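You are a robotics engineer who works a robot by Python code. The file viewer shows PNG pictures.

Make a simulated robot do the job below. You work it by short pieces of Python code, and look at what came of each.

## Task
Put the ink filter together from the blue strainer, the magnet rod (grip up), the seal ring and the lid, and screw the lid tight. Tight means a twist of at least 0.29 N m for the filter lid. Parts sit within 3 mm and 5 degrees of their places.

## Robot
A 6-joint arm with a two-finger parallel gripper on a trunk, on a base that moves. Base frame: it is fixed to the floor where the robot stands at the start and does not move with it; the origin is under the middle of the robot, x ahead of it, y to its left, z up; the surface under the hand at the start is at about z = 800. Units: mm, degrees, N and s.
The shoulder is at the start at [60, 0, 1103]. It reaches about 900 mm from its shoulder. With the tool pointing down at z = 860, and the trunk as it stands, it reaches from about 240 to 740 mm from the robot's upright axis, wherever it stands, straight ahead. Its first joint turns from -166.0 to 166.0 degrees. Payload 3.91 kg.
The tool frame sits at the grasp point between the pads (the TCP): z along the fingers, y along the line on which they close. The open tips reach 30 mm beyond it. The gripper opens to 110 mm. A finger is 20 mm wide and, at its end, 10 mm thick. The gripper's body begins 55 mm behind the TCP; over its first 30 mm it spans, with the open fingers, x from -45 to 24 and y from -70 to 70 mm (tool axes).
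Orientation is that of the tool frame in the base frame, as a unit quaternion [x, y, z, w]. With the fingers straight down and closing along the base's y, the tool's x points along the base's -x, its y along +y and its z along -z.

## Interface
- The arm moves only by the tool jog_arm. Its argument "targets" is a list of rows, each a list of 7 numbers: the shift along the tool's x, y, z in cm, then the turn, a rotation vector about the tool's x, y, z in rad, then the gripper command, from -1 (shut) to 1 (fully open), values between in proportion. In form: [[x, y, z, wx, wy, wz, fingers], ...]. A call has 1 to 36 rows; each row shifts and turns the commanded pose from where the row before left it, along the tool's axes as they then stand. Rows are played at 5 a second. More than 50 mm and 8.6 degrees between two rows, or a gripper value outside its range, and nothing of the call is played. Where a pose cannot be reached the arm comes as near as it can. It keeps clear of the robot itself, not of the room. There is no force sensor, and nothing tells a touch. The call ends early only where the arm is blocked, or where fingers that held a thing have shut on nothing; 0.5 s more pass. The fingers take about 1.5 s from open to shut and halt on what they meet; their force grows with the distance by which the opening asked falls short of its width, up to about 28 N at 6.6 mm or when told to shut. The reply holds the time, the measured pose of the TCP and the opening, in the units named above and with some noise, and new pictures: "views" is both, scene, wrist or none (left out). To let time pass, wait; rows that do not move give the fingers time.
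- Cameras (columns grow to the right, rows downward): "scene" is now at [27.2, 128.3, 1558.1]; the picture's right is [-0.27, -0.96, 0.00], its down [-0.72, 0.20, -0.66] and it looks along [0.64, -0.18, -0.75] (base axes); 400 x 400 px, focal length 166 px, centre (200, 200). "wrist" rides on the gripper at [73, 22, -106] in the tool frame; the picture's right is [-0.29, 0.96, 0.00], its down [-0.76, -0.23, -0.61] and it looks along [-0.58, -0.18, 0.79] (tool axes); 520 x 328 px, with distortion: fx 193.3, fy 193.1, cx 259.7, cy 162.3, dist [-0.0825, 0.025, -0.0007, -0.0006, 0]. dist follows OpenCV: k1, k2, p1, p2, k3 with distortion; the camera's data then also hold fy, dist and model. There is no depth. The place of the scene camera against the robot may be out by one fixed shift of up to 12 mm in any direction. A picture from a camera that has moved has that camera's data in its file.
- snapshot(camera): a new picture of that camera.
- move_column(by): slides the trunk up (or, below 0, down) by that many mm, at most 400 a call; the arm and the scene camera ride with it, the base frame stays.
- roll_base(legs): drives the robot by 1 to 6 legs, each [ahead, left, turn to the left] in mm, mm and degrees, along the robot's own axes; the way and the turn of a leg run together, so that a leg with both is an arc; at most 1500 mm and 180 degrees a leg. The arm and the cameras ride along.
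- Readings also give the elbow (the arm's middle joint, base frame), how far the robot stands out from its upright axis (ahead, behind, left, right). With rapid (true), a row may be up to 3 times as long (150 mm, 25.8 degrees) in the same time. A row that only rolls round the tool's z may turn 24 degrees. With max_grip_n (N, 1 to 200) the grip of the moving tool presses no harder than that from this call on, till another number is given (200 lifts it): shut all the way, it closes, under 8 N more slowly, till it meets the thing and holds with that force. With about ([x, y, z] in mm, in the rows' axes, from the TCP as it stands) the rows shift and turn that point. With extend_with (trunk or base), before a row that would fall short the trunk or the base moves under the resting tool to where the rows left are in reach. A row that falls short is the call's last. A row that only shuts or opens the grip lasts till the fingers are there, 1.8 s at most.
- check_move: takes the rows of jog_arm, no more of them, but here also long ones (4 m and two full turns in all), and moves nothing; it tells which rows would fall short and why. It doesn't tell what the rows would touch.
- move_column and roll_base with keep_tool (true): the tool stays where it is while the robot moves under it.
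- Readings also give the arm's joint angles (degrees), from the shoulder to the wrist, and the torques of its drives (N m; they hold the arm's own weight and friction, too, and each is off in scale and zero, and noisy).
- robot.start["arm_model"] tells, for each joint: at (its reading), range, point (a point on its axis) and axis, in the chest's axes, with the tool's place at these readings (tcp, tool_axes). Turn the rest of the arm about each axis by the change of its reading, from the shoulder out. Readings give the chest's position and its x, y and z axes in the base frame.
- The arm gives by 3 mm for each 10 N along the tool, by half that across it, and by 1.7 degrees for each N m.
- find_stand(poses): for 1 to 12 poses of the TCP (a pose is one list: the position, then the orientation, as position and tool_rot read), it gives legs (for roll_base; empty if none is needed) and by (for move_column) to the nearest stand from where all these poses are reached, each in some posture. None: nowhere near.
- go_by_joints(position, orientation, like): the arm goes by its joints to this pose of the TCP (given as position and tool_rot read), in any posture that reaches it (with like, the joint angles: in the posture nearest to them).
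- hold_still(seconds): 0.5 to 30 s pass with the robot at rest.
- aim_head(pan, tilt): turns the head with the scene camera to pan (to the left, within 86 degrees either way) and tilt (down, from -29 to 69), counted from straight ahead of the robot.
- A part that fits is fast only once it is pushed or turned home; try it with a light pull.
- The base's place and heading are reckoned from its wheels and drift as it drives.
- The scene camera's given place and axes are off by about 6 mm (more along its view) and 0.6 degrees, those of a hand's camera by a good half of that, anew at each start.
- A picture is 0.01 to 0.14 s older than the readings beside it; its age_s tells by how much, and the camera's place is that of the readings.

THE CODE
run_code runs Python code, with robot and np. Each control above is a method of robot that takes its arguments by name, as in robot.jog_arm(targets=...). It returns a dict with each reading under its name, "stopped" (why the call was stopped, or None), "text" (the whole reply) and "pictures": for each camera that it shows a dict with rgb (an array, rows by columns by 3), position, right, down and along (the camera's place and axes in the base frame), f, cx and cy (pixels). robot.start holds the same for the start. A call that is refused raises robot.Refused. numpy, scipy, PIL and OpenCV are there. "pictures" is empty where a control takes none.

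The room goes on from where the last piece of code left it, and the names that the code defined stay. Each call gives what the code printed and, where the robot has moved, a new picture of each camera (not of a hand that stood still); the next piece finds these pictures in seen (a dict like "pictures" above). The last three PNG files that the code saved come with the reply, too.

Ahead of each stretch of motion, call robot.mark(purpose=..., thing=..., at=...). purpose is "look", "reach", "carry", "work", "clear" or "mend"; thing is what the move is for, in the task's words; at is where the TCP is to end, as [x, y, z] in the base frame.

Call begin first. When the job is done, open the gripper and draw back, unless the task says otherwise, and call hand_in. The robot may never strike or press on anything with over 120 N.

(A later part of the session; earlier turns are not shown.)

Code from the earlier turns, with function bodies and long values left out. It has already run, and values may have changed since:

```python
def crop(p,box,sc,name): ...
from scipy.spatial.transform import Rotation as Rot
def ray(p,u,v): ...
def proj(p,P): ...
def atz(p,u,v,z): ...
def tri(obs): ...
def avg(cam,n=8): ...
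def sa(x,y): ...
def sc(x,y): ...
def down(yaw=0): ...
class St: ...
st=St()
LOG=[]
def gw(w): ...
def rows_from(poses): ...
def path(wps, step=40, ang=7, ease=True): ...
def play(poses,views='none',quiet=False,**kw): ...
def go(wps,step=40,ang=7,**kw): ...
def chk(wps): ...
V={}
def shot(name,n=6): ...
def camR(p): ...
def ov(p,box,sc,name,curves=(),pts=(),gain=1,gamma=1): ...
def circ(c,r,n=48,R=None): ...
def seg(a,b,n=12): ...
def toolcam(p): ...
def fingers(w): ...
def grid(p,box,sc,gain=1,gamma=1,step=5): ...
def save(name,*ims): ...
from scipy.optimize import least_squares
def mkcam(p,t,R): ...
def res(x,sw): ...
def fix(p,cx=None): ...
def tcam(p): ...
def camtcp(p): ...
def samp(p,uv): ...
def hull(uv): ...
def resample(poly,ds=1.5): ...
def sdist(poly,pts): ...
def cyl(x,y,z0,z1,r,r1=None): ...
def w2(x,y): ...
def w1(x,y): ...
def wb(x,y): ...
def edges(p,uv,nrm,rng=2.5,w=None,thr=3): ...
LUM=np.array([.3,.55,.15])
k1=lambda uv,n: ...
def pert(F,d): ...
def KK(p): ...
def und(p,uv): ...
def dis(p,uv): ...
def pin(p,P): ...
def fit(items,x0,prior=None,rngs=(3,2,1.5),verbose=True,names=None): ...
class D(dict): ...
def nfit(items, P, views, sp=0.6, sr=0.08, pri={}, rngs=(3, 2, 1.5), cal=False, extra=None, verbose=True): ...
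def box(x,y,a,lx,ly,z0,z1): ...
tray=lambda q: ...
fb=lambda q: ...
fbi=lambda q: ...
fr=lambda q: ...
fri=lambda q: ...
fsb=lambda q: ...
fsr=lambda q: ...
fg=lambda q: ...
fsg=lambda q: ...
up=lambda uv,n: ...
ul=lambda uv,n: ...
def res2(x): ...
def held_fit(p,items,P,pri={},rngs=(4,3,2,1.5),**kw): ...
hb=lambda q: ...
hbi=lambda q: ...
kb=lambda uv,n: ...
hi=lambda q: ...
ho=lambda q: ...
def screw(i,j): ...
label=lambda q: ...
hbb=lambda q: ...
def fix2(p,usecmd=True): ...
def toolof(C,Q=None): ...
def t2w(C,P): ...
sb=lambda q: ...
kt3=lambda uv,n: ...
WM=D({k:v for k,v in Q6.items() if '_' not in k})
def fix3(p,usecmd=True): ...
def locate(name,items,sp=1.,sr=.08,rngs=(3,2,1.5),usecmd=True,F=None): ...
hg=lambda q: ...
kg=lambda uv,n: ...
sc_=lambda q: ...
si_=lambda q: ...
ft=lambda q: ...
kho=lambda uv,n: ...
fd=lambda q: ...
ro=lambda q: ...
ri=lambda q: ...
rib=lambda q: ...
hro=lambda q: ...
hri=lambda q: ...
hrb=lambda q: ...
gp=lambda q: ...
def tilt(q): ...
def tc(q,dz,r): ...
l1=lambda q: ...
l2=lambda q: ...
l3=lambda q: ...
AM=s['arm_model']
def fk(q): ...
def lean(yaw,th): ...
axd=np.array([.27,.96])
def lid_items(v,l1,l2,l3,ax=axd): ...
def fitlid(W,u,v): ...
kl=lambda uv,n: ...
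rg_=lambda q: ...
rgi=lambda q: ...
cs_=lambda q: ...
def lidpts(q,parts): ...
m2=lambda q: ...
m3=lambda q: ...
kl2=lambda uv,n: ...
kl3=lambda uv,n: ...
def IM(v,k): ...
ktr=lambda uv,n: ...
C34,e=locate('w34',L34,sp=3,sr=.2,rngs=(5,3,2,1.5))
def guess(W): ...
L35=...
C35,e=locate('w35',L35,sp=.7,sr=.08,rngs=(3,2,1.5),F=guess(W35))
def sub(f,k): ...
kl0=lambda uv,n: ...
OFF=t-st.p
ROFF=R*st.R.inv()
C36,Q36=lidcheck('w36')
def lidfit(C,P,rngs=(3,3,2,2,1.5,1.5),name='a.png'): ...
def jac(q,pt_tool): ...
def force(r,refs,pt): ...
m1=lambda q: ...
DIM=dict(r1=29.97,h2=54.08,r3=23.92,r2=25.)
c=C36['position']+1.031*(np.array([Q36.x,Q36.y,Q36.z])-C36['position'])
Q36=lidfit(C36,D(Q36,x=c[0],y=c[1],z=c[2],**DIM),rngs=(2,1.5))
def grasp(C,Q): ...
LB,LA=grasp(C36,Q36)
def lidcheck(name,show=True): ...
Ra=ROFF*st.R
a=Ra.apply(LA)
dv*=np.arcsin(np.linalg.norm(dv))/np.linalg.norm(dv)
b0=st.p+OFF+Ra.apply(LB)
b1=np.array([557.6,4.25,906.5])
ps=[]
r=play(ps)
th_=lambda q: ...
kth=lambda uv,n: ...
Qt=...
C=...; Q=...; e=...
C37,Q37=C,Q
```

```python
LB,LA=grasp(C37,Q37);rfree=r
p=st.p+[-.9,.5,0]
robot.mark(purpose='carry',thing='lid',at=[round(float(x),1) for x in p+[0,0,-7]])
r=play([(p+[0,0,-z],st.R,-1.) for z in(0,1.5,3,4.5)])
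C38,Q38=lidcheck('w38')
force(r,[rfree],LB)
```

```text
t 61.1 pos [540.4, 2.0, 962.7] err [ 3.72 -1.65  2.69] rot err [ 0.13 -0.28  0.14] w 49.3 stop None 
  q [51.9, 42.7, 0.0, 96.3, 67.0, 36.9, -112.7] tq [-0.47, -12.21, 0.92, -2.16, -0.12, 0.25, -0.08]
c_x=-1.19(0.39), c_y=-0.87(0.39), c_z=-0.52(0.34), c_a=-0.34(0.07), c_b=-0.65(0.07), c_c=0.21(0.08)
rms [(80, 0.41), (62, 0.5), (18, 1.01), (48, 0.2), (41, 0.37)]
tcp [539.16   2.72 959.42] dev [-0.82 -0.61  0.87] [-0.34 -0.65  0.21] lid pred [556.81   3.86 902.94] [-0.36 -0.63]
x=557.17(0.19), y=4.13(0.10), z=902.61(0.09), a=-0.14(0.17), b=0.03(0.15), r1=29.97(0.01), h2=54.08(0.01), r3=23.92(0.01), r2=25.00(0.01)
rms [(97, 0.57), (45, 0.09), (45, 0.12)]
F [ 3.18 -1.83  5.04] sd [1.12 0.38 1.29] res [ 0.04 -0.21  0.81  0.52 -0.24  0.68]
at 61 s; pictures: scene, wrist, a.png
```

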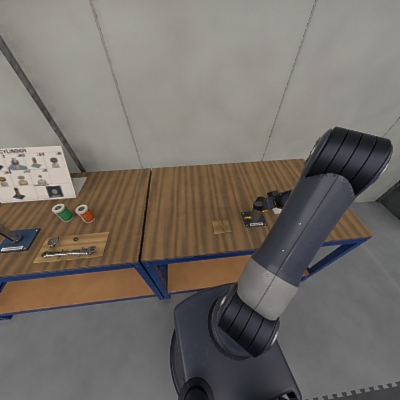

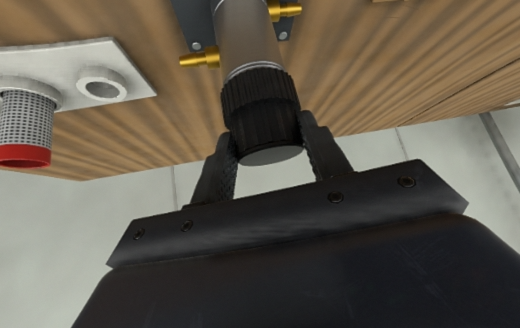

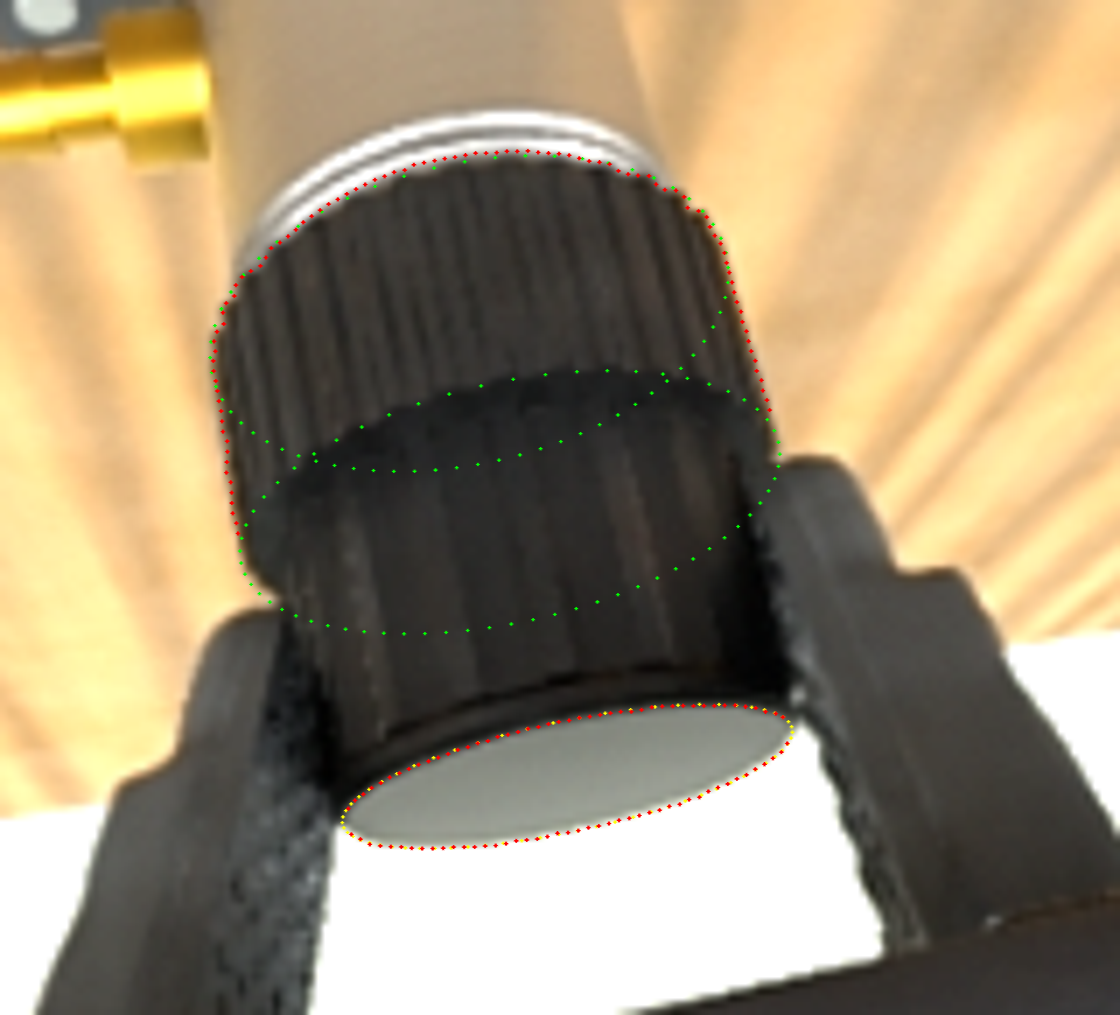

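```python
RO=Rot.from_rotvec(np.radians([.06,.12,.35]))
Ra=RO*st.R;zt=Ra.apply([0,0,1]);th0=np.degrees(np.arccos(-zt[2]));ya0=np.degrees(np.arctan2(zt[1],zt[0]));print(th0,ya0,np.degrees((lean(ya0,th0)*Ra.inv()).as_rotvec()))
G0=st.p+18*zt;G1=np.array([557.67,4.3,942.8])-np.array([3.0,-.6,-.8]);print(G0,G1)
ps=[(st.p+[.3,0,.6],st.R,gw(76)),(st.p+[.3,0,.6],st.R,gw(76))]
n=18;v=np.ones(n);v[0]=v[-1]=.4;fs=np.cumsum(v)/v.sum()
for f in fs:
    Rn=lean(ya0+(126-ya0)*f,th0*(1-f));ps.append((G0+(G1-G0)*f-18*Rn.apply([0,0,1]),RO.inv()*Rn,gw(76 if f<.7 else 76-(f-.7)/.3*12)))
print(max(np.degrees(np.linalg.norm(x[3:6])) for x in rows_from(ps)),robot.check_move(targets=rows_from(ps))['text'])
robot.mark(purpose='reach',thing='lid',at=[round(float(x),1) for x in ps[-1][0]])
r=play(ps);print(r['text'])
W39=shot('w39');F=fix3(W39,False)
ov(F,(0,0,520,260),2,'a.png',[th_(WM),fr(WM),fsg(WM)]+[screw(i,j)(WM) for i in(1,-1) for j in(1,-1)])
save('b.png',grid(W39,(190,45,350,190),7,2,step=10))
```

```text
40.37338007744941 5.805255465675913 [ 0.26  0.03 -0.31]
[548.28   4.83 946.3 ] [554.67   4.9  943.6 ]
7.546780566864559 every row is in reach
t 65.9 pos [556.2, 5.0, 962.3] err [1.53 0.1  0.7 ] rot err [0.01 0.02 0.5 ] w 64.5 stop None 
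  q [37.6, 47.6, 0.0, 74.2, 0.0, 58.1, -164.1] tq [-0.58, -17.91, 0.84, -6.13, 0.23, -0.14, 0.01]
time_s: 65.9
position: [556.2, 5.0, 962.3]
tool_rot: [0.892, -0.453, 0.001, 0.0]
grip_width: 64.5
joint angles: [37.6, 47.6, 0.0, 74.2, 0.0, 58.1, -164.1]
joint torques: [-0.58, -17.91, 0.84, -6.13, 0.23, -0.14, 0.01]
elbow: [341.0, 171.3, 1369.5]
joints allow a turn about the tool's z of: [330.0, 0.0]
trunk travel left (down, up): [-543.0, 47.0]
robot x, y, heading: [82.7, 323.6, -0.4]
stands out: [531.0, 296.0, 296.0, 412.0]
chest position: [86.6, 323.3, 1102.5]
chest axes: [[1.0, -0.0045, -0.0008], [0.0045, 1.0, 0.0003], [0.0008, -0.0003, 1.0]]
head pan, tilt: [-15.7, 48.6]
Traceback (most recent call last):
  File "code61", line 13, in <module>
    ov(F,(0,0,520,260),2,'a.png',[th_(WM),fr(WM),fsg(WM)]+[screw(i,j)(WM) for i in(1,-1) for j in(1,-1)])
    ~~^^^^^^^^^^^^^^^^^^^^^^^^^^^^^^^^^^^^^^^^^^^^^^^^^^^^^^^^^^^^^^^^^^^^^^^^^^^^^^^^^^^^^^^^^^^^^^^^^^^
  File "code6", line 16, in ov
    for u in uv: cv2.circle(im,(int(round(u[0]*16)),int(round(u[1]*16))),18,cols[i%6],-1,cv2.LINE_AA,4)
                 ~~~~~~~~~~^^^^^^^^^^^^^^^^^^^^^^^^^^^^^^^^^^^^^^^^^^^^^^^^^^^^^^^^^^^^^^^^^^^^^^^^^^^^
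cv2.error: OpenCV(4.12.0) :-1: error: (-5:Bad argument) in function 'circle'
> Overload resolution failed:
>  - Can't parse 'center'. Sequence item with index 1 has a wrong type
>  - Can't parse 'center'. Sequence item with index 1 has a wrong type
at 66 s; pictures: scene, wrist
```

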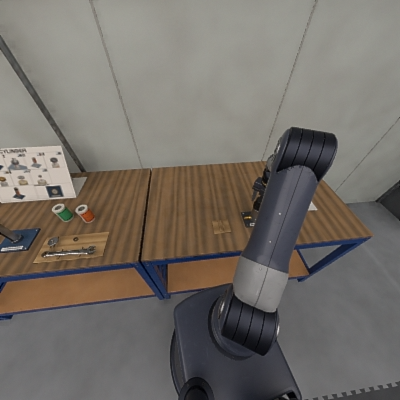

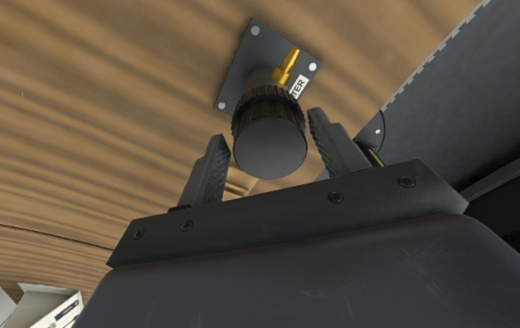

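```python
SC=[(screw(i,j),-LUM,None) for i,j in((1,-1),(1,1),(-1,-1))]
ov(F,(190,5,350,190),6,'a.png',[f[0](WM) for f in SC]+[m3(D(Q38,x=557.7,y=4.3)),m1(D(Q38,x=557.7,y=4.3))],gain=2)
C39,e=locate('w39',SC,sp=1.5,sr=.12,rngs=(4,3,2,1.5),F=F)
print(toolof(C39)[0]-st.p)
```

```text
c_x=1.65(0.54), c_y=0.26(0.53), c_z=0.47(0.69), c_a=0.00(0.11), c_b=-0.04(0.11), c_c=-0.02(0.10)
rms [(20, 0.24), (15, 0.22), (18, 0.23)]
[ 4.01 -0.47 -0.38]
at 66 s; pictures: a.png
```

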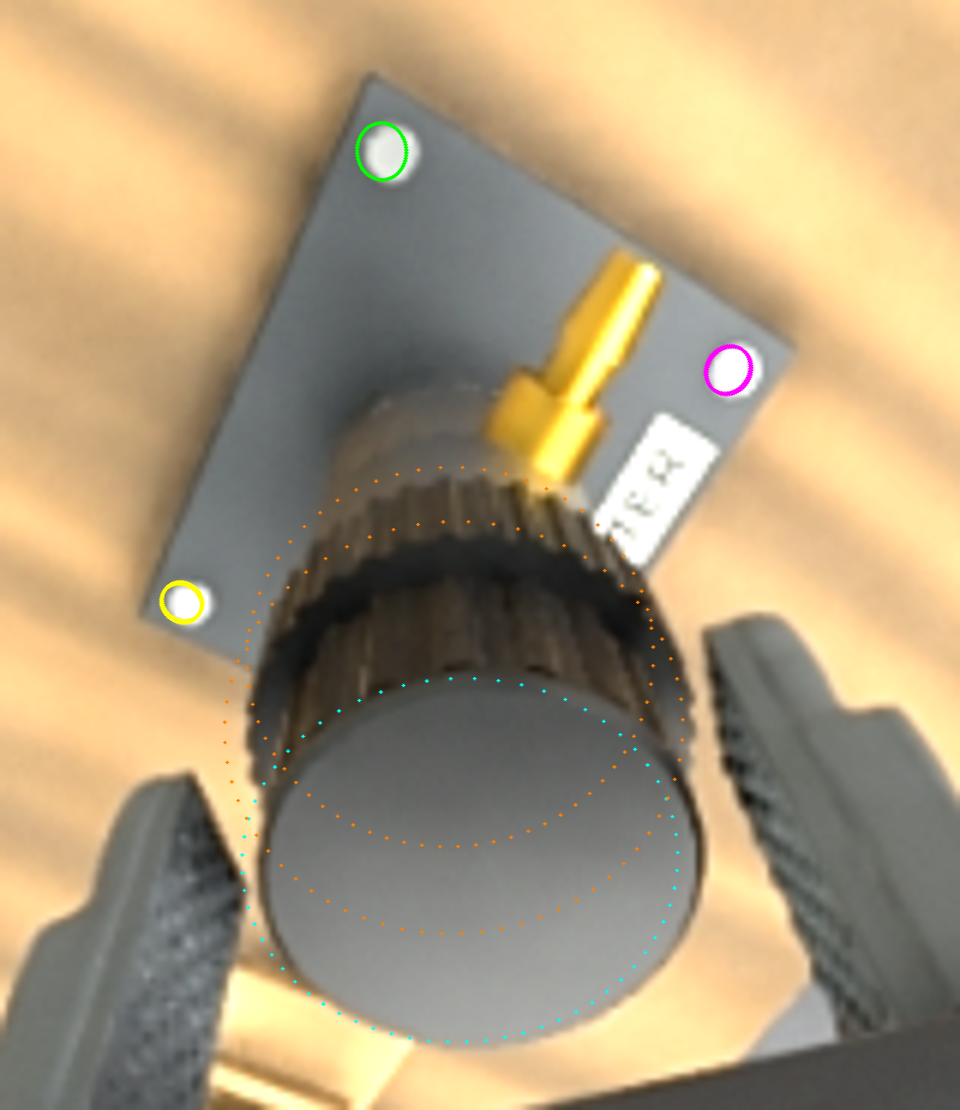

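```python
m2=lambda q:lidpts(q,[(q.h2-1,24.7),(q.h2,q.r3)]);m4=lambda q:lidpts(q,[(23.7,q.r1)])
def topfit(C,P,pri={},rngs=(4,3,2,1.5),name='a.png'):
    it=[('c',m1,LUM,lambda uv,n:(uv[:,1]<125)),('c',m3,None,lambda uv,n:n[:,1]>.55),('c',m3,-LUM,lambda uv,n:n[:,1]<.55),('c',m4,LUM,lambda uv,n:n[:,1]<-.6)]
    Q,_,E=nfit(it,P,dict(c=C),sp=0,pri=dict(r2=.01,r1=.01,r3=.01,h2=.01,**pri),rngs=rngs)
    ov(C,(205,65,330,190),8,name,[m1(Q),m3(Q)],E['c'],gain=2)
    t,R=toolof(C);print('in tool',[R.inv().apply(np.array([Q.x,Q.y,Q.z])+tilt(Q).apply([0,0,h])-t) for h in(0,40)],'housing axis in tool',R.inv().apply([WM.hx,WM.hy,943]-t))
    return Q
Q39=topfit(C39,D(Q38,x=557.7,y=4.3,a=0,b=0))
Q39=topfit(C39,D(Q39,a=0,b=0),pri=dict(a=.1,b=.1))
```

```text
x=556.59(0.12), y=6.01(0.12), z=903.27(0.20), a=2.21(0.16), b=0.71(0.18), r1=29.97(0.01), h2=54.08(0.01), r3=23.92(0.01), r2=25.00(0.01)
rms [(82, 0.59), (47, 0.46), (87, 0.77), (47, 0.98)]
in tool [array([-2.83,  0.96, 57.93]), array([-1.07,  1.33, 17.97])] housing axis in tool [-0.62  0.93 18.22]
x=556.66(0.08), y=5.55(0.09), z=902.48(0.18), a=0.04(0.08), b=-0.07(0.08), r1=29.97(0.01), h2=54.08(0.01), r3=23.92(0.01), r2=25.00(0.01)
rms [(84, 0.43), (48, 0.38), (78, 0.28), (46, 0.62)]
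in tool [array([-2.42,  1.18, 58.73]), array([-2.2 ,  1.11, 18.73])] housing axis in tool [-0.62  0.93 18.22]
at 66 s; pictures: a.png
```

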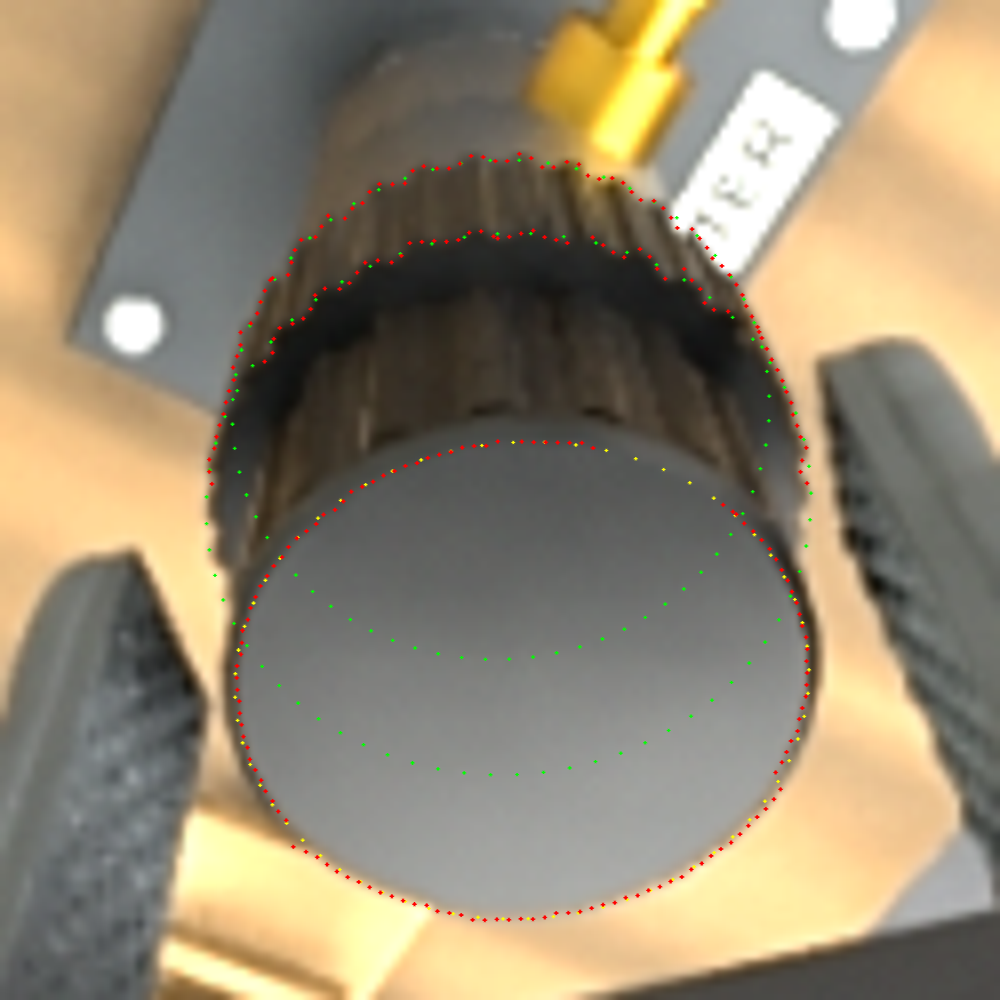

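```python
Q39=topfit(C39,Q39,rngs=(1.5,1.2))
assert abs(Q39.a)<1.2 and abs(Q39.b)<1.2
p=st.p+st.R.apply([-1.4,1.1,0])
rfree=st.last
r=play([(p,st.R,gw(58)),(p,st.R,-1.)],max_grip_n=20)
force(r,[rfree],np.array([0,0,18.]))
W40=shot('w40')
robot.mark(purpose='work',thing='lid',at=[round(float(x),1) for x in p+[0,0,-4]])
st.turned=0
def turn(deg,dz,step=15,dxy=(0,0),**kw):
    n=int(np.ceil(abs(deg)/step));v=np.ones(n+(1 if n>2 else 0))
    if n>2: v[0]=v[-1]=.5
    fs=np.cumsum(v)/v.sum()
    r=play([(st.p+np.array([dxy[0],dxy[1],-dz])*f,st.R*Rot.from_euler('z',deg*f,degrees=True),-1.) for f in fs],**kw);st.turned+=deg;print('turned',st.turned);return r
r=turn(90,1.6)
force(r,[rfree],np.array([0,0,18.]))
W41=shot('w41')
save('b.png',grid(W40,(215,70,320,185),6,2,step=10),grid(W41,(215,70,320,185),6,2,step=10))
```

```text
x=556.77(0.11), y=5.64(0.11), z=902.45(0.18), a=0.17(0.14), b=-0.25(0.14), r1=29.97(0.01), h2=54.08(0.01), r3=23.92(0.01), r2=25.00(0.01)
rms [(84, 0.43), (47, 0.33), (78, 0.26), (46, 0.61)]
in tool [array([-2.43,  1.03, 58.76]), array([-2.21,  1.11, 18.76])] housing axis in tool [-0.62  0.93 18.22]
t 66.9 pos [554.1, 5.6, 961.5] err [ 1.14  0.2  -0.1 ] rot err [0.01 0.27 0.25] w 49.3 stop None 
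  q [37.7, 47.5, 0.0, 74.6, -0.1, 57.9, -163.7] tq [-1.72, -18.22, 0.79, -6.75, 0.81, -0.23, -0.04]
F [-2.12 -1.99 -0.85] sd [0.45 0.45 1.14] res [-0.69 -0.29  0.4  -0.38 -0.12  0.62]
t 68.7 pos [555.7, 3.6, 960.6] err [ 2.74 -1.8   0.6 ] rot err [ 0.06  0.12 -0.01] w 49.3 stop None 
  q [37.7, 47.6, 0.0, 74.4, 0.0, 57.9, -73.6] tq [0.34, -17.43, 1.14, -4.63, -0.06, 0.67, 0.07]
turned 90
F [ 3.85 -0.96 -0.18] sd [0.45 0.45 1.14] res [-0.19  0.   -0.   -0.1   0.   -0.75]
at 69 s; pictures: scene, wrist, a.png, b.png
```

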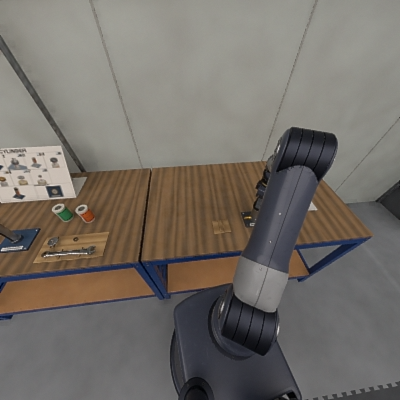

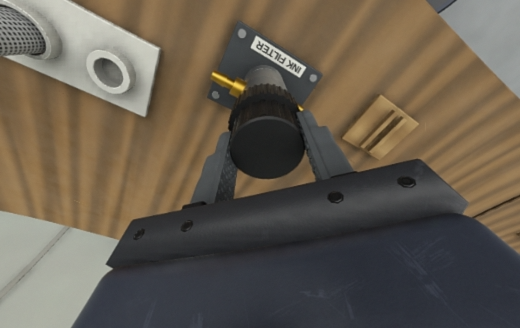

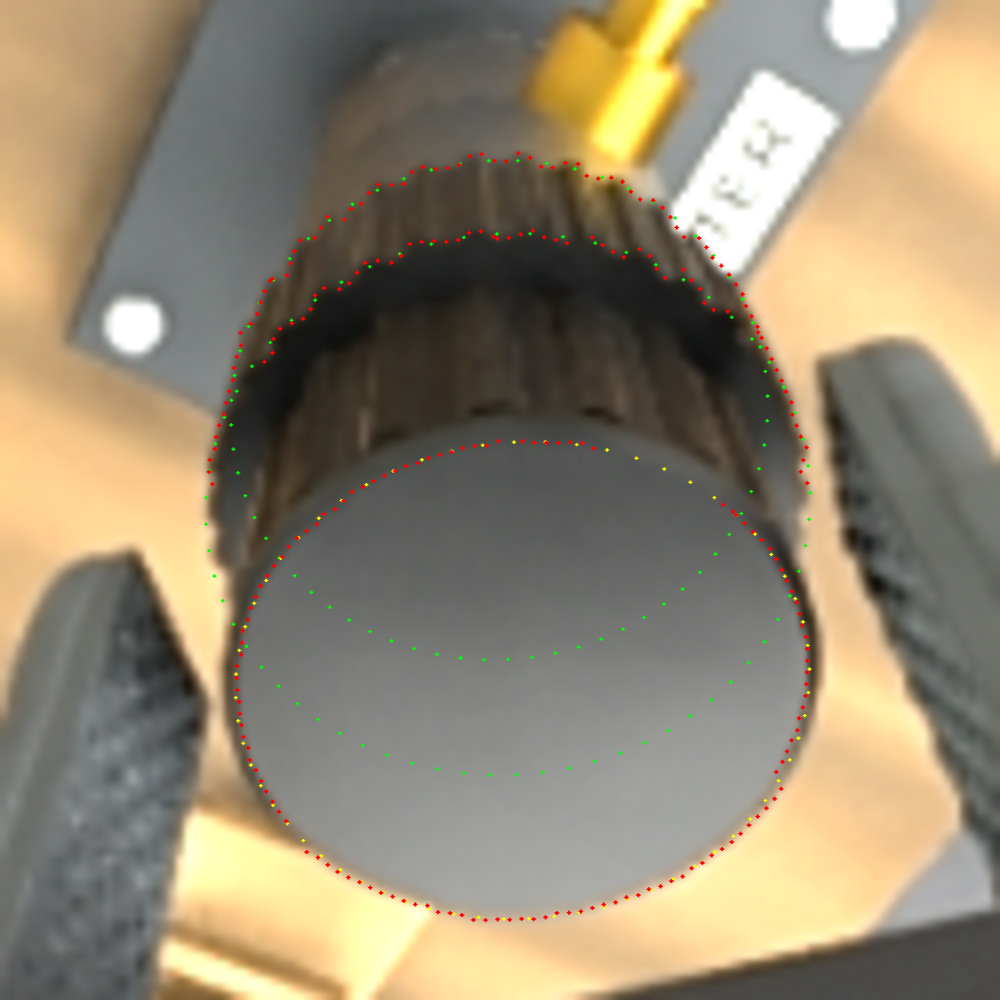

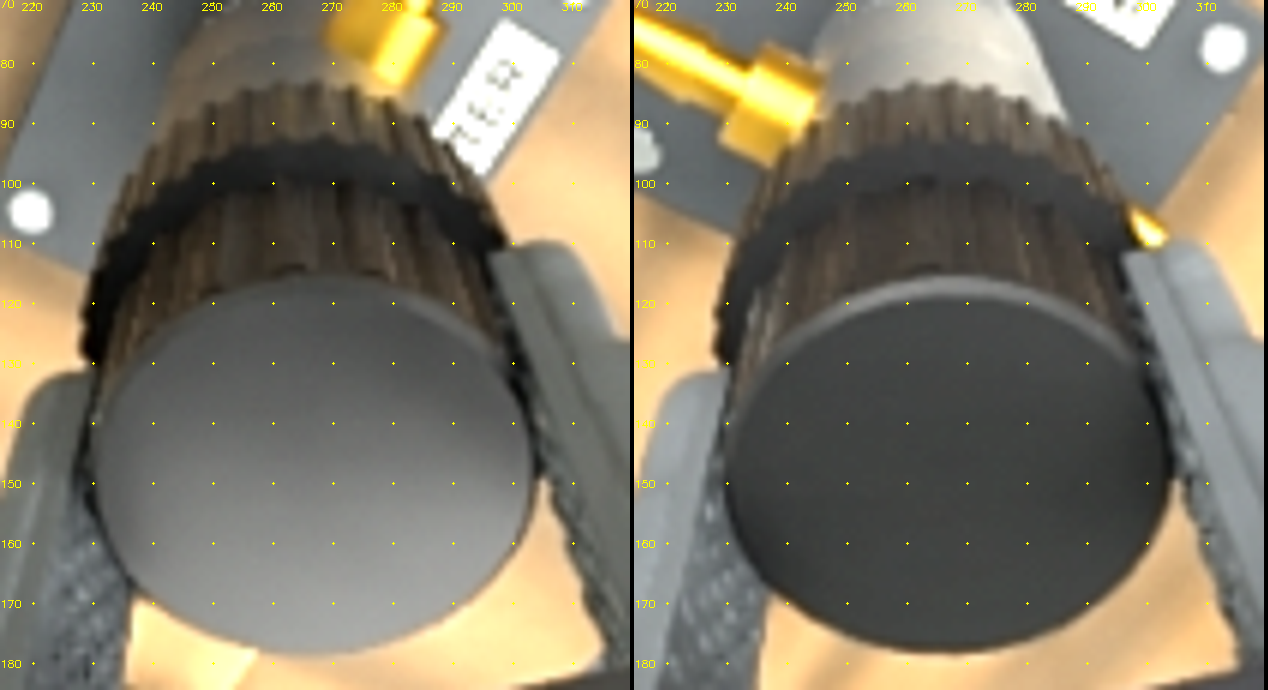

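```python
def loc_top(name,items):
    F=fix3(V[name],False);F=pert(F,np.r_[1.3,.3,.5,0,0,0])
    C,e=locate(name,items,sp=1.5,sr=.12,rngs=(4,3,2,1.5),F=F);print(name,toolof(C)[0],toolof(C)[0]-V[name]['cmd'][0]);return C
C40=loc_top('w40',SC)
C41=loc_top('w41',[(label,-LUM,None),(fsg,LUM,None)]+[(screw(i,j),-LUM,None) for i,j in((-1,-1),(-1,1),(1,-1))])
P0=st.p.copy()
def ecc(turned):
    Rz=down(126-turned);return -(np.array([-1.4,4.5])+Rz.apply([4.1,-1.36,0])[:2])/5
def turn(deg,dz,step=15,**kw):
    n=int(np.ceil(abs(deg)/step));v=np.ones(n+(1 if n>2 else 0))
    if n>2: v[0]=v[-1]=.5
    fs=np.cumsum(v)/v.sum()
    r=play([(np.r_[P0[:2]+ecc(st.turned+deg*f),st.p[2]-dz*f],st.R*Rot.from_euler('z',deg*f,degrees=True),-1.) for f in fs],**kw);st.turned+=deg;print('turned',st.turned);force(r,[rfree],np.array([0,0,18.]));return r
r=turn(135,1.3)
W42=shot('w42')
save('b.png',grid(W41,(215,70,320,185),6,2,step=10),grid(W42,(215,70,320,185),6,2,step=10))
```

```text
c_x=0.98(0.54), c_y=0.16(0.53), c_z=-0.24(0.69), c_a=0.01(0.11), c_b=-0.03(0.11), c_c=0.10(0.10)
rms [(21, 0.26), (15, 0.19), (18, 0.26)]
w40 [557.12   4.6  960.22] [ 4.16 -0.8  -1.38]
c_x=0.95(0.49), c_y=1.79(0.49), c_z=-0.15(0.33), c_a=-0.13(0.10), c_b=-0.04(0.11), c_c=0.81(0.05)
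rms [(100, 0.13), (69, 0.42), (20, 0.15), (17, 0.28), (16, 0.34)]
w41 [557.88   5.53 959.97] [ 4.92  0.14 -0.03]
t 71.0 pos [554.8, 4.0, 960.5] err [1.42 0.36 1.8 ] rot err [0.06 0.12 0.18] w 49.3 stop None 
  q [37.8, 47.8, 0.0, 74.3, 0.0, 57.8, 61.1] tq [-1.91, -17.12, 0.15, -4.73, 0.74, 0.29, 0.03]
turned 225
F [-0.07 -3.33  1.31] sd [0.45 0.45 1.14] res [-0.11  0.29 -0.4  -0.06  0.12 -0.25]
at 71 s; pictures: scene, wrist, b.png
```

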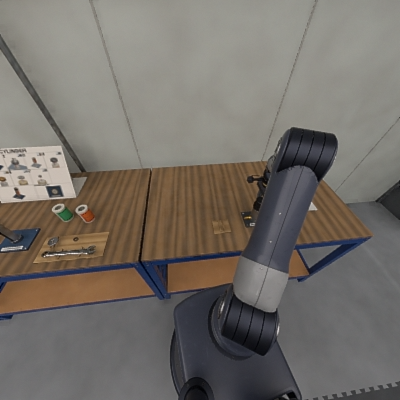

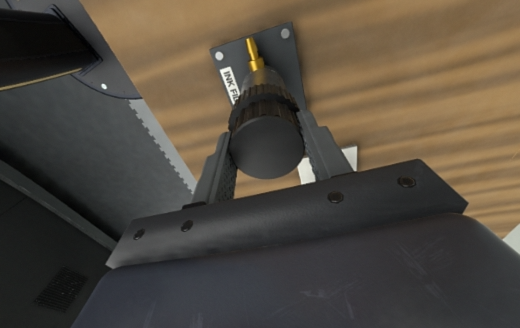

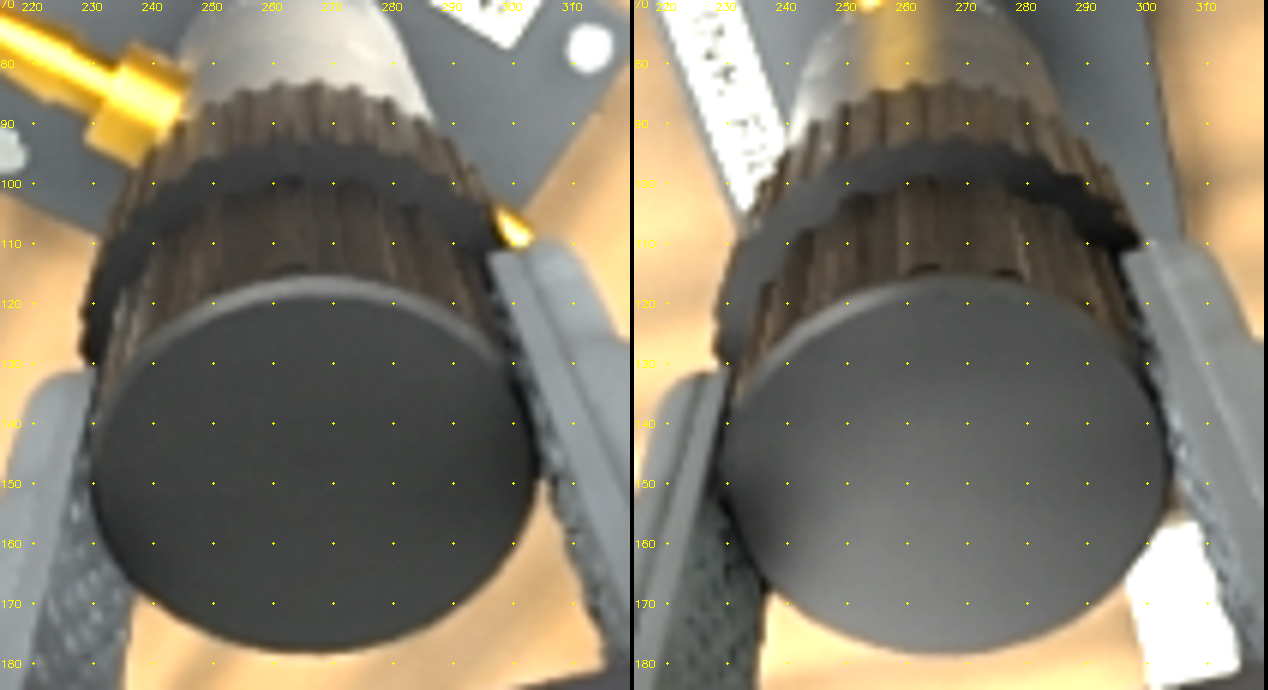

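```python
r=turn(55,.55,step=14)
if abs(r['joint torques'][6])<.25 and not r['stopped']:
    r=turn(50,.5,step=13)
W43=shot('w43')
save('b.png',grid(W42,(215,70,320,185),6,2,step=10),grid(W43,(215,70,320,185),6,2,step=10))
```

```text
t 72.3 pos [554.2, 4.0, 960.6] err [1.58 0.11 2.45] rot err [0.09 0.01 0.  ] w 49.3 stop None 
  q [37.8, 47.8, 0.0, 74.5, 0.0, 57.7, 116.2] tq [-0.72, -17.06, 0.97, -6.18, 0.33, -0.54, 0.03]
turned 280
F [-1.69  0.71  2.35] sd [0.45 0.45 1.14] res [-0.21  0.11 -0.16 -0.11  0.05 -0.25]
t 73.6 pos [553.8, 3.6, 958.8] err [ 1.42 -0.98  1.15] rot err [0.08 0.23 0.34] w 49.3 stop None 
  q [37.8, 47.8, 0.0, 74.6, 0.0, 57.6, 166.0] tq [-0.75, -17.09, 0.64, -6.61, 0.26, -0.54, 0.02]
turned 330
F [-1.58  0.97  1.81] sd [0.45 0.45 1.14] res [ 0.13 -0.26  0.35  0.07 -0.11 -0.12]
at 74 s; pictures: scene, wrist, b.png
```

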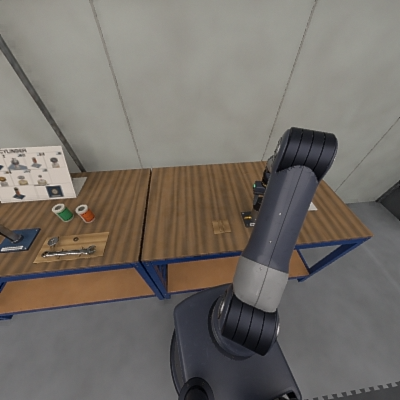

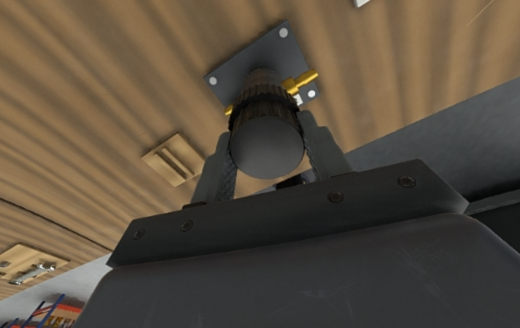

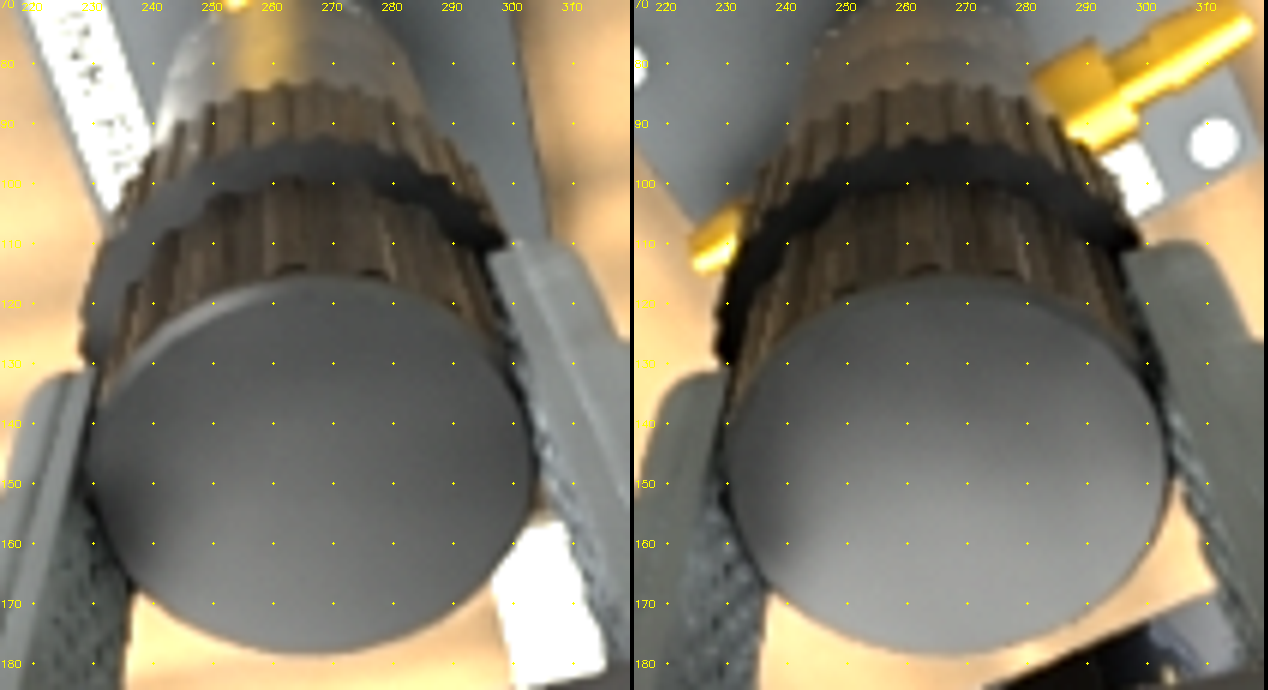

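```python
C43=loc_top('w43',[(screw(i,j),-LUM,None) for i,j in((1,-1),(1,1),(-1,-1))])
def topfit2(C,P):
    it=[('c',m1,LUM,lambda uv,n:(uv[:,1]<108)),('c',m3,None,lambda uv,n:n[:,1]>.6),('c',m4,LUM,lambda uv,n:n[:,1]<-.6)]
    Q,_,E=nfit(it,P,dict(c=C),sp=0,pri=dict(r2=.01,r1=.01,r3=.01,h2=.01,a=(0,.2),b=(0,.2)),rngs=(3,2,1.5))
    t,R=toolof(C);print('in tool',R.inv().apply(np.array([Q.x,Q.y,Q.z])-t));return Q
Q40=topfit2(C40,Q39);Q43=topfit2(C43,D(Q39,z=899.5))
print([(round(camtcp(V[k])[0][2],1),V[k]['tcp'][2]) for k in('w39','w40','w41','w42','w43')])
```

```text
c_x=0.77(0.53), c_y=0.52(0.53), c_z=-0.94(0.68), c_a=0.02(0.11), c_b=-0.02(0.11), c_c=0.15(0.10)
rms [(21, 0.24), (17, 0.28), (16, 0.38)]
w43 [557.27   4.14 957.48] [ 4.89 -0.44 -0.16]
x=557.15(0.11), y=5.42(0.11), z=902.33(0.22), a=0.05(0.17), b=-0.02(0.17), r1=29.97(0.01), h2=54.08(0.01), r3=23.92(0.01), r2=25.00(0.01)
rms [(60, 0.45), (47, 0.34), (45, 0.71)]
in tool [-0.85 -0.44 57.88]
x=556.95(0.12), y=4.77(0.12), z=899.85(0.22), a=0.08(0.18), b=0.02(0.18), r1=29.97(0.01), h2=54.08(0.01), r3=23.92(0.01), r2=25.00(0.01)
rms [(60, 0.56), (46, 0.29), (48, 0.76)]
in tool [-0.7  -0.32 57.63]
[(np.float64(961.0), np.float64(962.3)), (np.float64(960.2), np.float64(961.5)), (np.float64(960.4), np.float64(960.6)), (np.float64(958.0), np.float64(960.5)), (np.float64(958.8), np.float64(958.8))]
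at 74 s; pictures: none, as the robot has not moved
```

```python
dat=[(0,(0,0),(-2.12,-1.99)),(90,(0,0),(3.85,-.96)),(225,ecc(225),(-.07,-3.33)),(280,ecc(280),(-1.69,.71)),(330,ecc(330),(-1.58,.97))]
o=least_squares(lambda x:np.r_[np.concatenate([-x[4]*(np.array(d)+x[:2]+down(126-t).apply([x[2],x[3],0])[:2])-f for t,d,f in dat]),(x[4]-4)/1.5],[0,0,0,0,4.]);print(o.x,o.fun)
AX=P0[:2]-o.x[:2];print(AX)
robot.mark(purpose='reach',thing='lid',at=[float(AX[0]),float(AX[1]),959.])
p=st.p+[0,0,.6];p1=np.r_[AX,958.8]
ps=[(p,st.R,gw(64)),(p,st.R,gw(64))]
v=np.ones(16);v[0]=v[-1]=.45;fs=np.cumsum(v)/v.sum()
ps+=[(p+(p1-p)*f,st.R*Rot.from_euler('z',-330*f,degrees=True),gw(64)) for f in fs]
ps+=[(p1,ps[-1][1],gw(64)),(p1,ps[-1][1],-1.)]
r=play(ps,max_grip_n=20);force(r,[rfree],np.array([0,0,18.]))
W44=shot('w44')
P0=st.p.copy();ecc=lambda t:np.zeros(2)
robot.mark(purpose='work',thing='lid',at=[float(AX[0]),float(AX[1]),956.5])
r=turn(45,.9,step=12)
W45=shot('w45')
save('b.png',grid(W44,(215,70,320,185),6,2,step=10),grid(W45,(215,70,320,185),6,2,step=10))
```

```text
[-0.24  1.08  1.16 -0.15  3.96] [-0.12  1.08  0.46 -0.16 -0.8   1.35  0.09 -1.58  0.38 -0.69 -0.02]
[553.2    4.31]
t 79.2 pos [555.8, 2.6, 957.6] err [ 2.6  -1.71 -1.2 ] rot err [0.01 0.02 0.35] w 49.5 stop None 
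  q [37.8, 47.9, 0.0, 74.5, 0.0, 57.5, -164.1] tq [-1.8, -18.2, 0.87, -5.43, 0.5, 0.3, -0.02]
F [ 0.57 -2.53 -0.98] sd [0.45 0.45 1.14] res [ 0.73  0.15 -0.21  0.4   0.06  0.37]
t 80.6 pos [555.4, 2.5, 957.2] err [ 2.2  -1.81 -0.7 ] rot err [-0.1   0.13  0.75] w 49.5 stop None 
  q [37.8, 47.9, 0.0, 74.6, 0.0, 57.3, -119.4] tq [-1.98, -18.61, 0.54, -5.37, 0.61, 0.28, 0.07]
turned 375
F [ 0.22 -2.93 -1.4 ] sd [0.45 0.46 1.15] res [ 0.54  0.42 -0.58  0.3   0.18 -0.75]
at 81 s; pictures: scene, wrist, b.png
```

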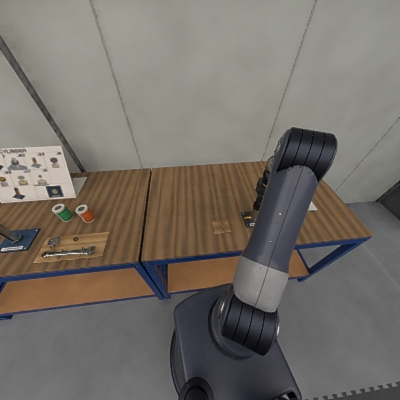

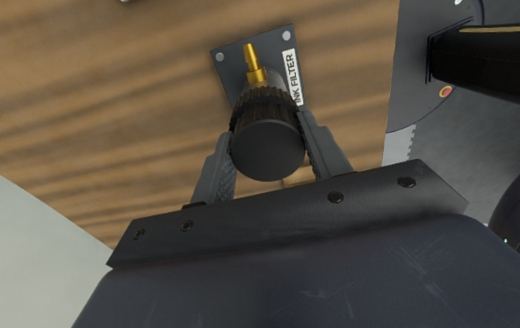

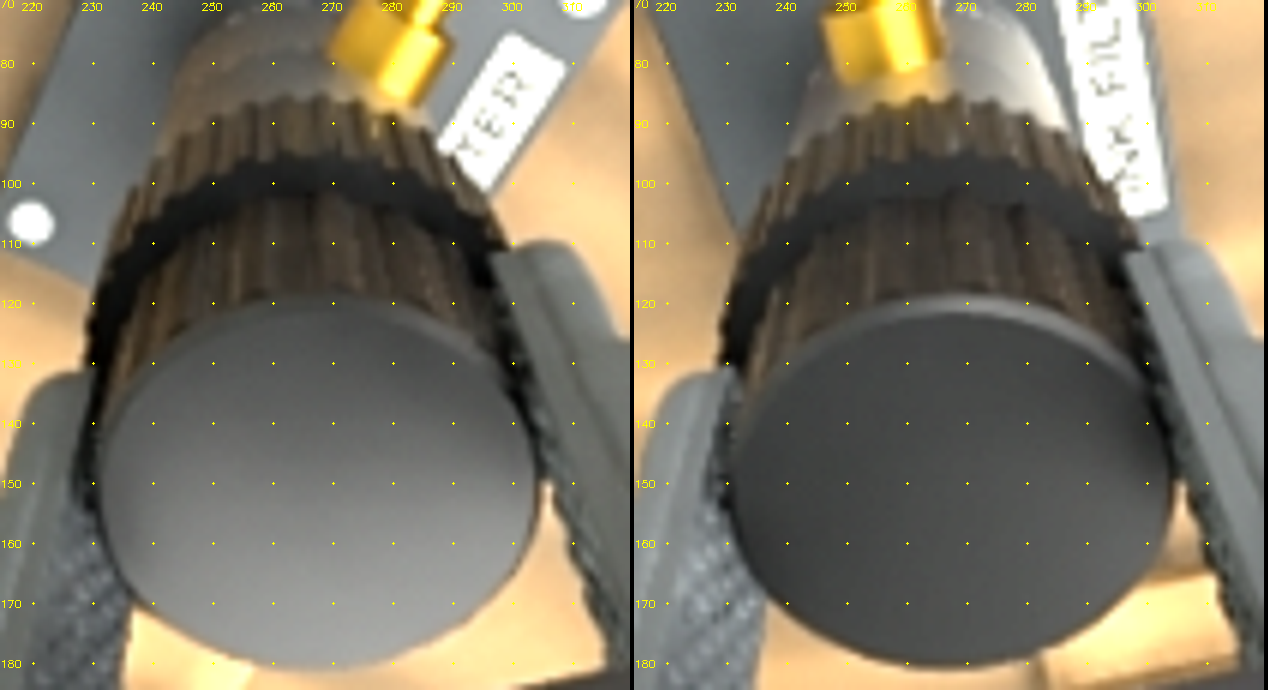

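```python
def force(r,refs,pt):
    J=jac(r['joint angles'],pt);d=(np.array(r['joint torques'])-np.mean([x['joint torques'] for x in refs],0))[[0,1,3,4,5,6]]
    w=1/np.array([.5,.7,.5,.1,.1,.08]);A=-J[:,:3]*w[:,None]
    f=np.linalg.lstsq(A,d*w,rcond=None)[0];st.F=f;print('F',f,'twist',r['joint torques'][6])
force(r,[rfree],np.array([0,0,18.]))
while st.turned<=630:
    P0[:2]+=np.clip(st.F[:2]/6,-.7,.7)
    r=turn(30,.35,step=15,quiet=True)
    if r['stopped'] or abs(r['joint torques'][6])>.2: break
print(r['text'])
W46=shot('w46')
save('b.png',grid(W45,(215,70,320,185),6,2,step=10),grid(W46,(215,70,320,185),6,2,step=10))
```

```text
F [ 0.22 -2.93 -1.4 ] twist 0.07
turned 405
F [-2.04 -2.48 -1.43] twist 0.14
turned 435
F [-1.59  0.18  0.45] twist -0.01
turned 465
F [-1.7   0.57  0.59] twist 0.03
turned 495
F [1.51 1.8  1.34] twist 0.08
turned 525
F [-0.94  2.9   2.07] twist 0.05
turned 555
F [ 1.05 -0.11  1.17] twist 0.03
turned 585
F [1.44 0.   1.55] twist 0.04
turned 615
F [ 1.63 -0.65  0.81] twist -0.07
turned 645
F [ 1.68 -0.32  1.54] twist 0.02
time_s: 87.6
position: [555.6, 3.1, 955.1]
tool_rot: [0.997, -0.079, 0.001, 0.0]
grip_width: 49.5
joint angles: [37.8, 48.2, 0.0, 74.5, 0.1, 57.2, 150.9]
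joint torques: [-0.49, -16.87, 0.51, -5.06, 0.05, 0.2, 0.02]
elbow: [346.3, 169.7, 1366.3]
joints allow a turn about the tool's z of: [20.0, -320.0]
trunk travel left (down, up): [-543.0, 47.0]
robot x, y, heading: [82.7, 323.6, -0.4]
stands out: [565.0, 296.0, 296.0, 377.0]
chest position: [86.9, 323.1, 1103.9]
chest axes: [[1.0, -0.0045, -0.0008], [0.0045, 1.0, 0.0003], [0.0008, -0.0003, 1.0]]
head pan, tilt: [-15.7, 48.6]
at 88 s; pictures: scene, wrist, b.png
```

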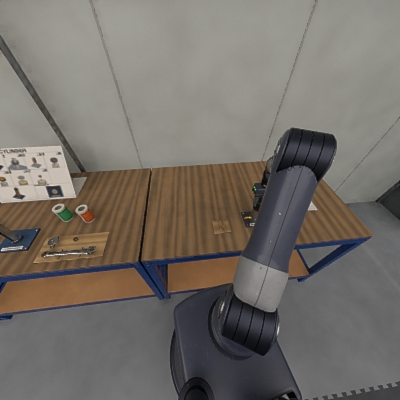

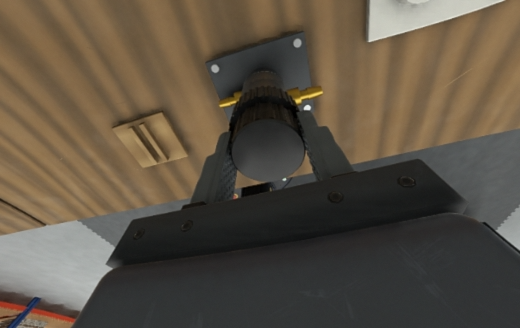

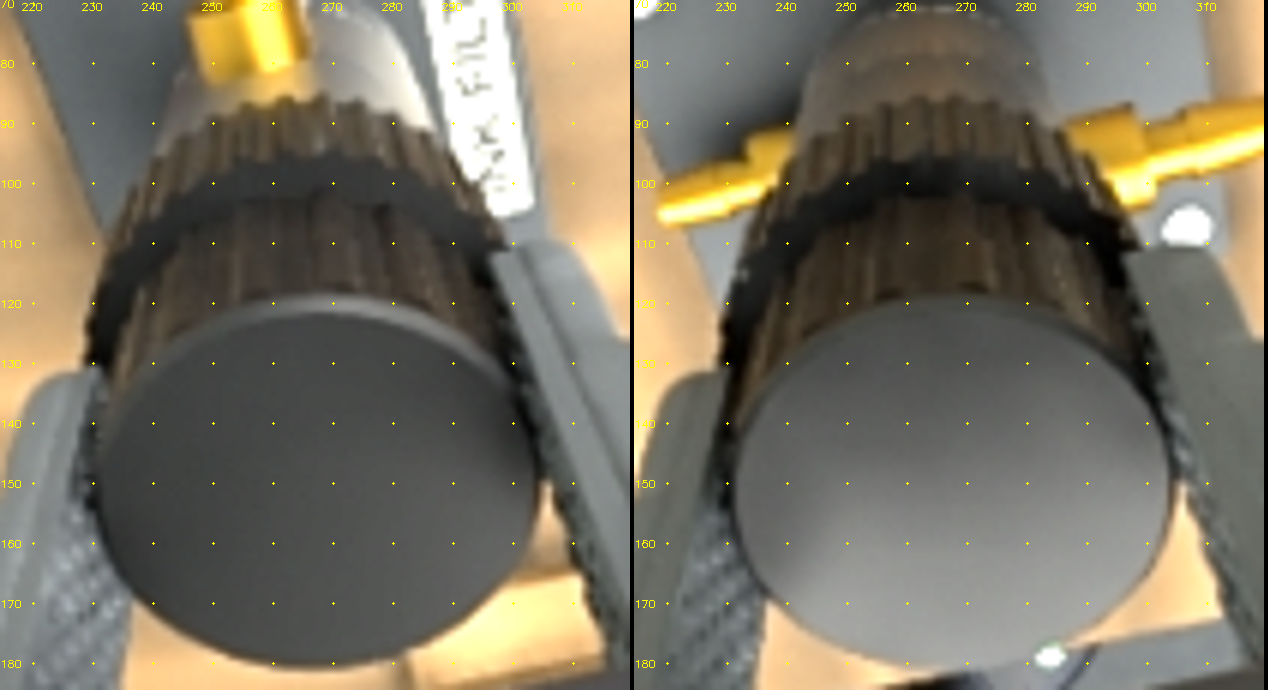

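```python
C44=loc_top('w44',SC);C46=loc_top('w46',SC[:2]+[(tray,(0,0,-1),lambda uv,n:(uv[:,1]>3)&(uv[:,1]<60)&(uv[:,0]>350)&(uv[:,0]<510)&(n[:,1]>.5)&False)][:0]+SC[2:])
Q44=topfit2(C44,D(Q39,z=899.8));Q46=topfit2(C46,D(Q39,z=897.3))
```

```text
c_x=0.82(0.53), c_y=0.77(0.52), c_z=-0.32(0.69), c_a=0.02(0.11), c_b=-0.03(0.11), c_c=0.12(0.10)
rms [(21, 0.2), (15, 0.26), (18, 0.32)]
w44 [558.04   3.14 956.98] [ 4.85 -1.17 -1.82]
c_x=1.26(0.54), c_y=0.58(0.54), c_z=-0.08(0.72), c_a=0.04(0.11), c_b=-0.03(0.11), c_c=0.22(0.10)
rms [(20, 0.53), (18, 0.49), (15, 0.71)]
w46 [558.88   4.05 954.26] [ 5.75 -0.14 -0.49]
x=557.23(0.12), y=5.20(0.11), z=900.19(0.21), a=0.07(0.17), b=-0.02(0.17), r1=29.97(0.01), h2=54.08(0.01), r3=23.92(0.01), r2=25.00(0.01)
rms [(58, 0.42), (48, 0.34), (48, 0.71)]
in tool [-2.39 -0.36 56.77]
x=556.97(0.12), y=4.92(0.11), z=897.85(0.23), a=0.08(0.17), b=-0.01(0.17), r1=29.97(0.01), h2=54.08(0.01), r3=23.92(0.01), r2=25.00(0.01)
rms [(57, 0.44), (46, 0.56), (45, 0.7)]
in tool [-2.31 -0.41 56.4 ]
at 88 s; pictures: none, as the robot has not moved
```

```python
AX=np.array([552.5,4.7])
robot.mark(purpose='reach',thing='lid',at=[float(AX[0]),float(AX[1]),957.])
p=st.p+[0,0,.6];p1=np.r_[AX,957.0]
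ps=[(p,st.R,gw(64)),(p,st.R,gw(64))]
v=np.ones(15);v[0]=v[-1]=.45;fs=np.cumsum(v)/v.sum()
ps+=[(p+(p1-p)*f,st.R*Rot.from_euler('z',-295*f,degrees=True),gw(64)) for f in fs]
ps+=[(p1,ps[-1][1],gw(64)),(p1,ps[-1][1],-1.)]
r=play(ps,max_grip_n=20);force(r,[rfree],np.array([0,0,18.]))
W47=shot('w47')
P0=st.p.copy()
robot.mark(purpose='work',thing='lid',at=[float(AX[0]),float(AX[1]),955.])
first=True
while r['joint angles'][6]<128:
    P0[:2]+=np.clip(st.F[:2]/6,-.7,.7)
    r=turn(40,.9 if first else .35,step=20,quiet=True);first=False
    if r['stopped'] or abs(r['joint torques'][6])>.18: break
print(r['text'])
W48=shot('w48')
save('b.png',grid(W47,(215,70,320,185),6,2,step=10),grid(W48,(215,70,320,185),6,2,step=10))
```

```text
t 92.9 pos [554.7, 4.8, 956.6] err [ 2.2  0.1 -0.4] rot err [ 0.24 -0.02  0.2 ] w 49.4 stop None 
  q [37.8, 48.0, 0.0, 74.7, 0.3, 57.3, -144.2] tq [-0.4, -17.65, 0.65, -5.2, 0.03, 0.02, 0.01]
F [1.19 0.21 0.91] twist 0.01
turned 685
F [ 1.75 -0.15  1.71] twist 0.04
turned 725
F [ 2.33 -1.32  0.78] twist -0.02
turned 765
F [ 0.84 -1.96  3.17] twist 0.02
turned 805
F [-1.67 -2.34  3.9 ] twist 0.08
turned 845
F [-1.7  -1.41  4.26] twist -0.1
turned 885
F [-1.18  0.46  0.86] twist 0.05
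turned 925
F [-2.57  2.2   4.45] twist 0.06
time_s: 98.8
position: [553.4, 3.6, 954.1]
tool_rot: [0.999, 0.051, -0.002, -0.002]
grip_width: 49.4
joint angles: [37.9, 48.4, 0.0, 74.5, 0.1, 57.3, 135.9]
joint torques: [-0.59, -16.87, 0.87, -5.71, 0.19, -0.94, 0.06]
elbow: [345.1, 169.4, 1368.1]
joints allow a turn about the tool's z of: [30.0, -300.0]
trunk travel left (down, up): [-543.0, 47.0]
robot x, y, heading: [82.7, 323.6, -0.4]
stands out: [571.0, 296.0, 296.0, 376.0]
chest position: [86.5, 323.4, 1104.0]
chest axes: [[1.0, -0.0045, -0.0004], [0.0045, 1.0, 0.0001], [0.0004, -0.0001, 1.0]]
head pan, tilt: [-15.7, 48.6]
at 99 s; pictures: scene, wrist, b.png
```

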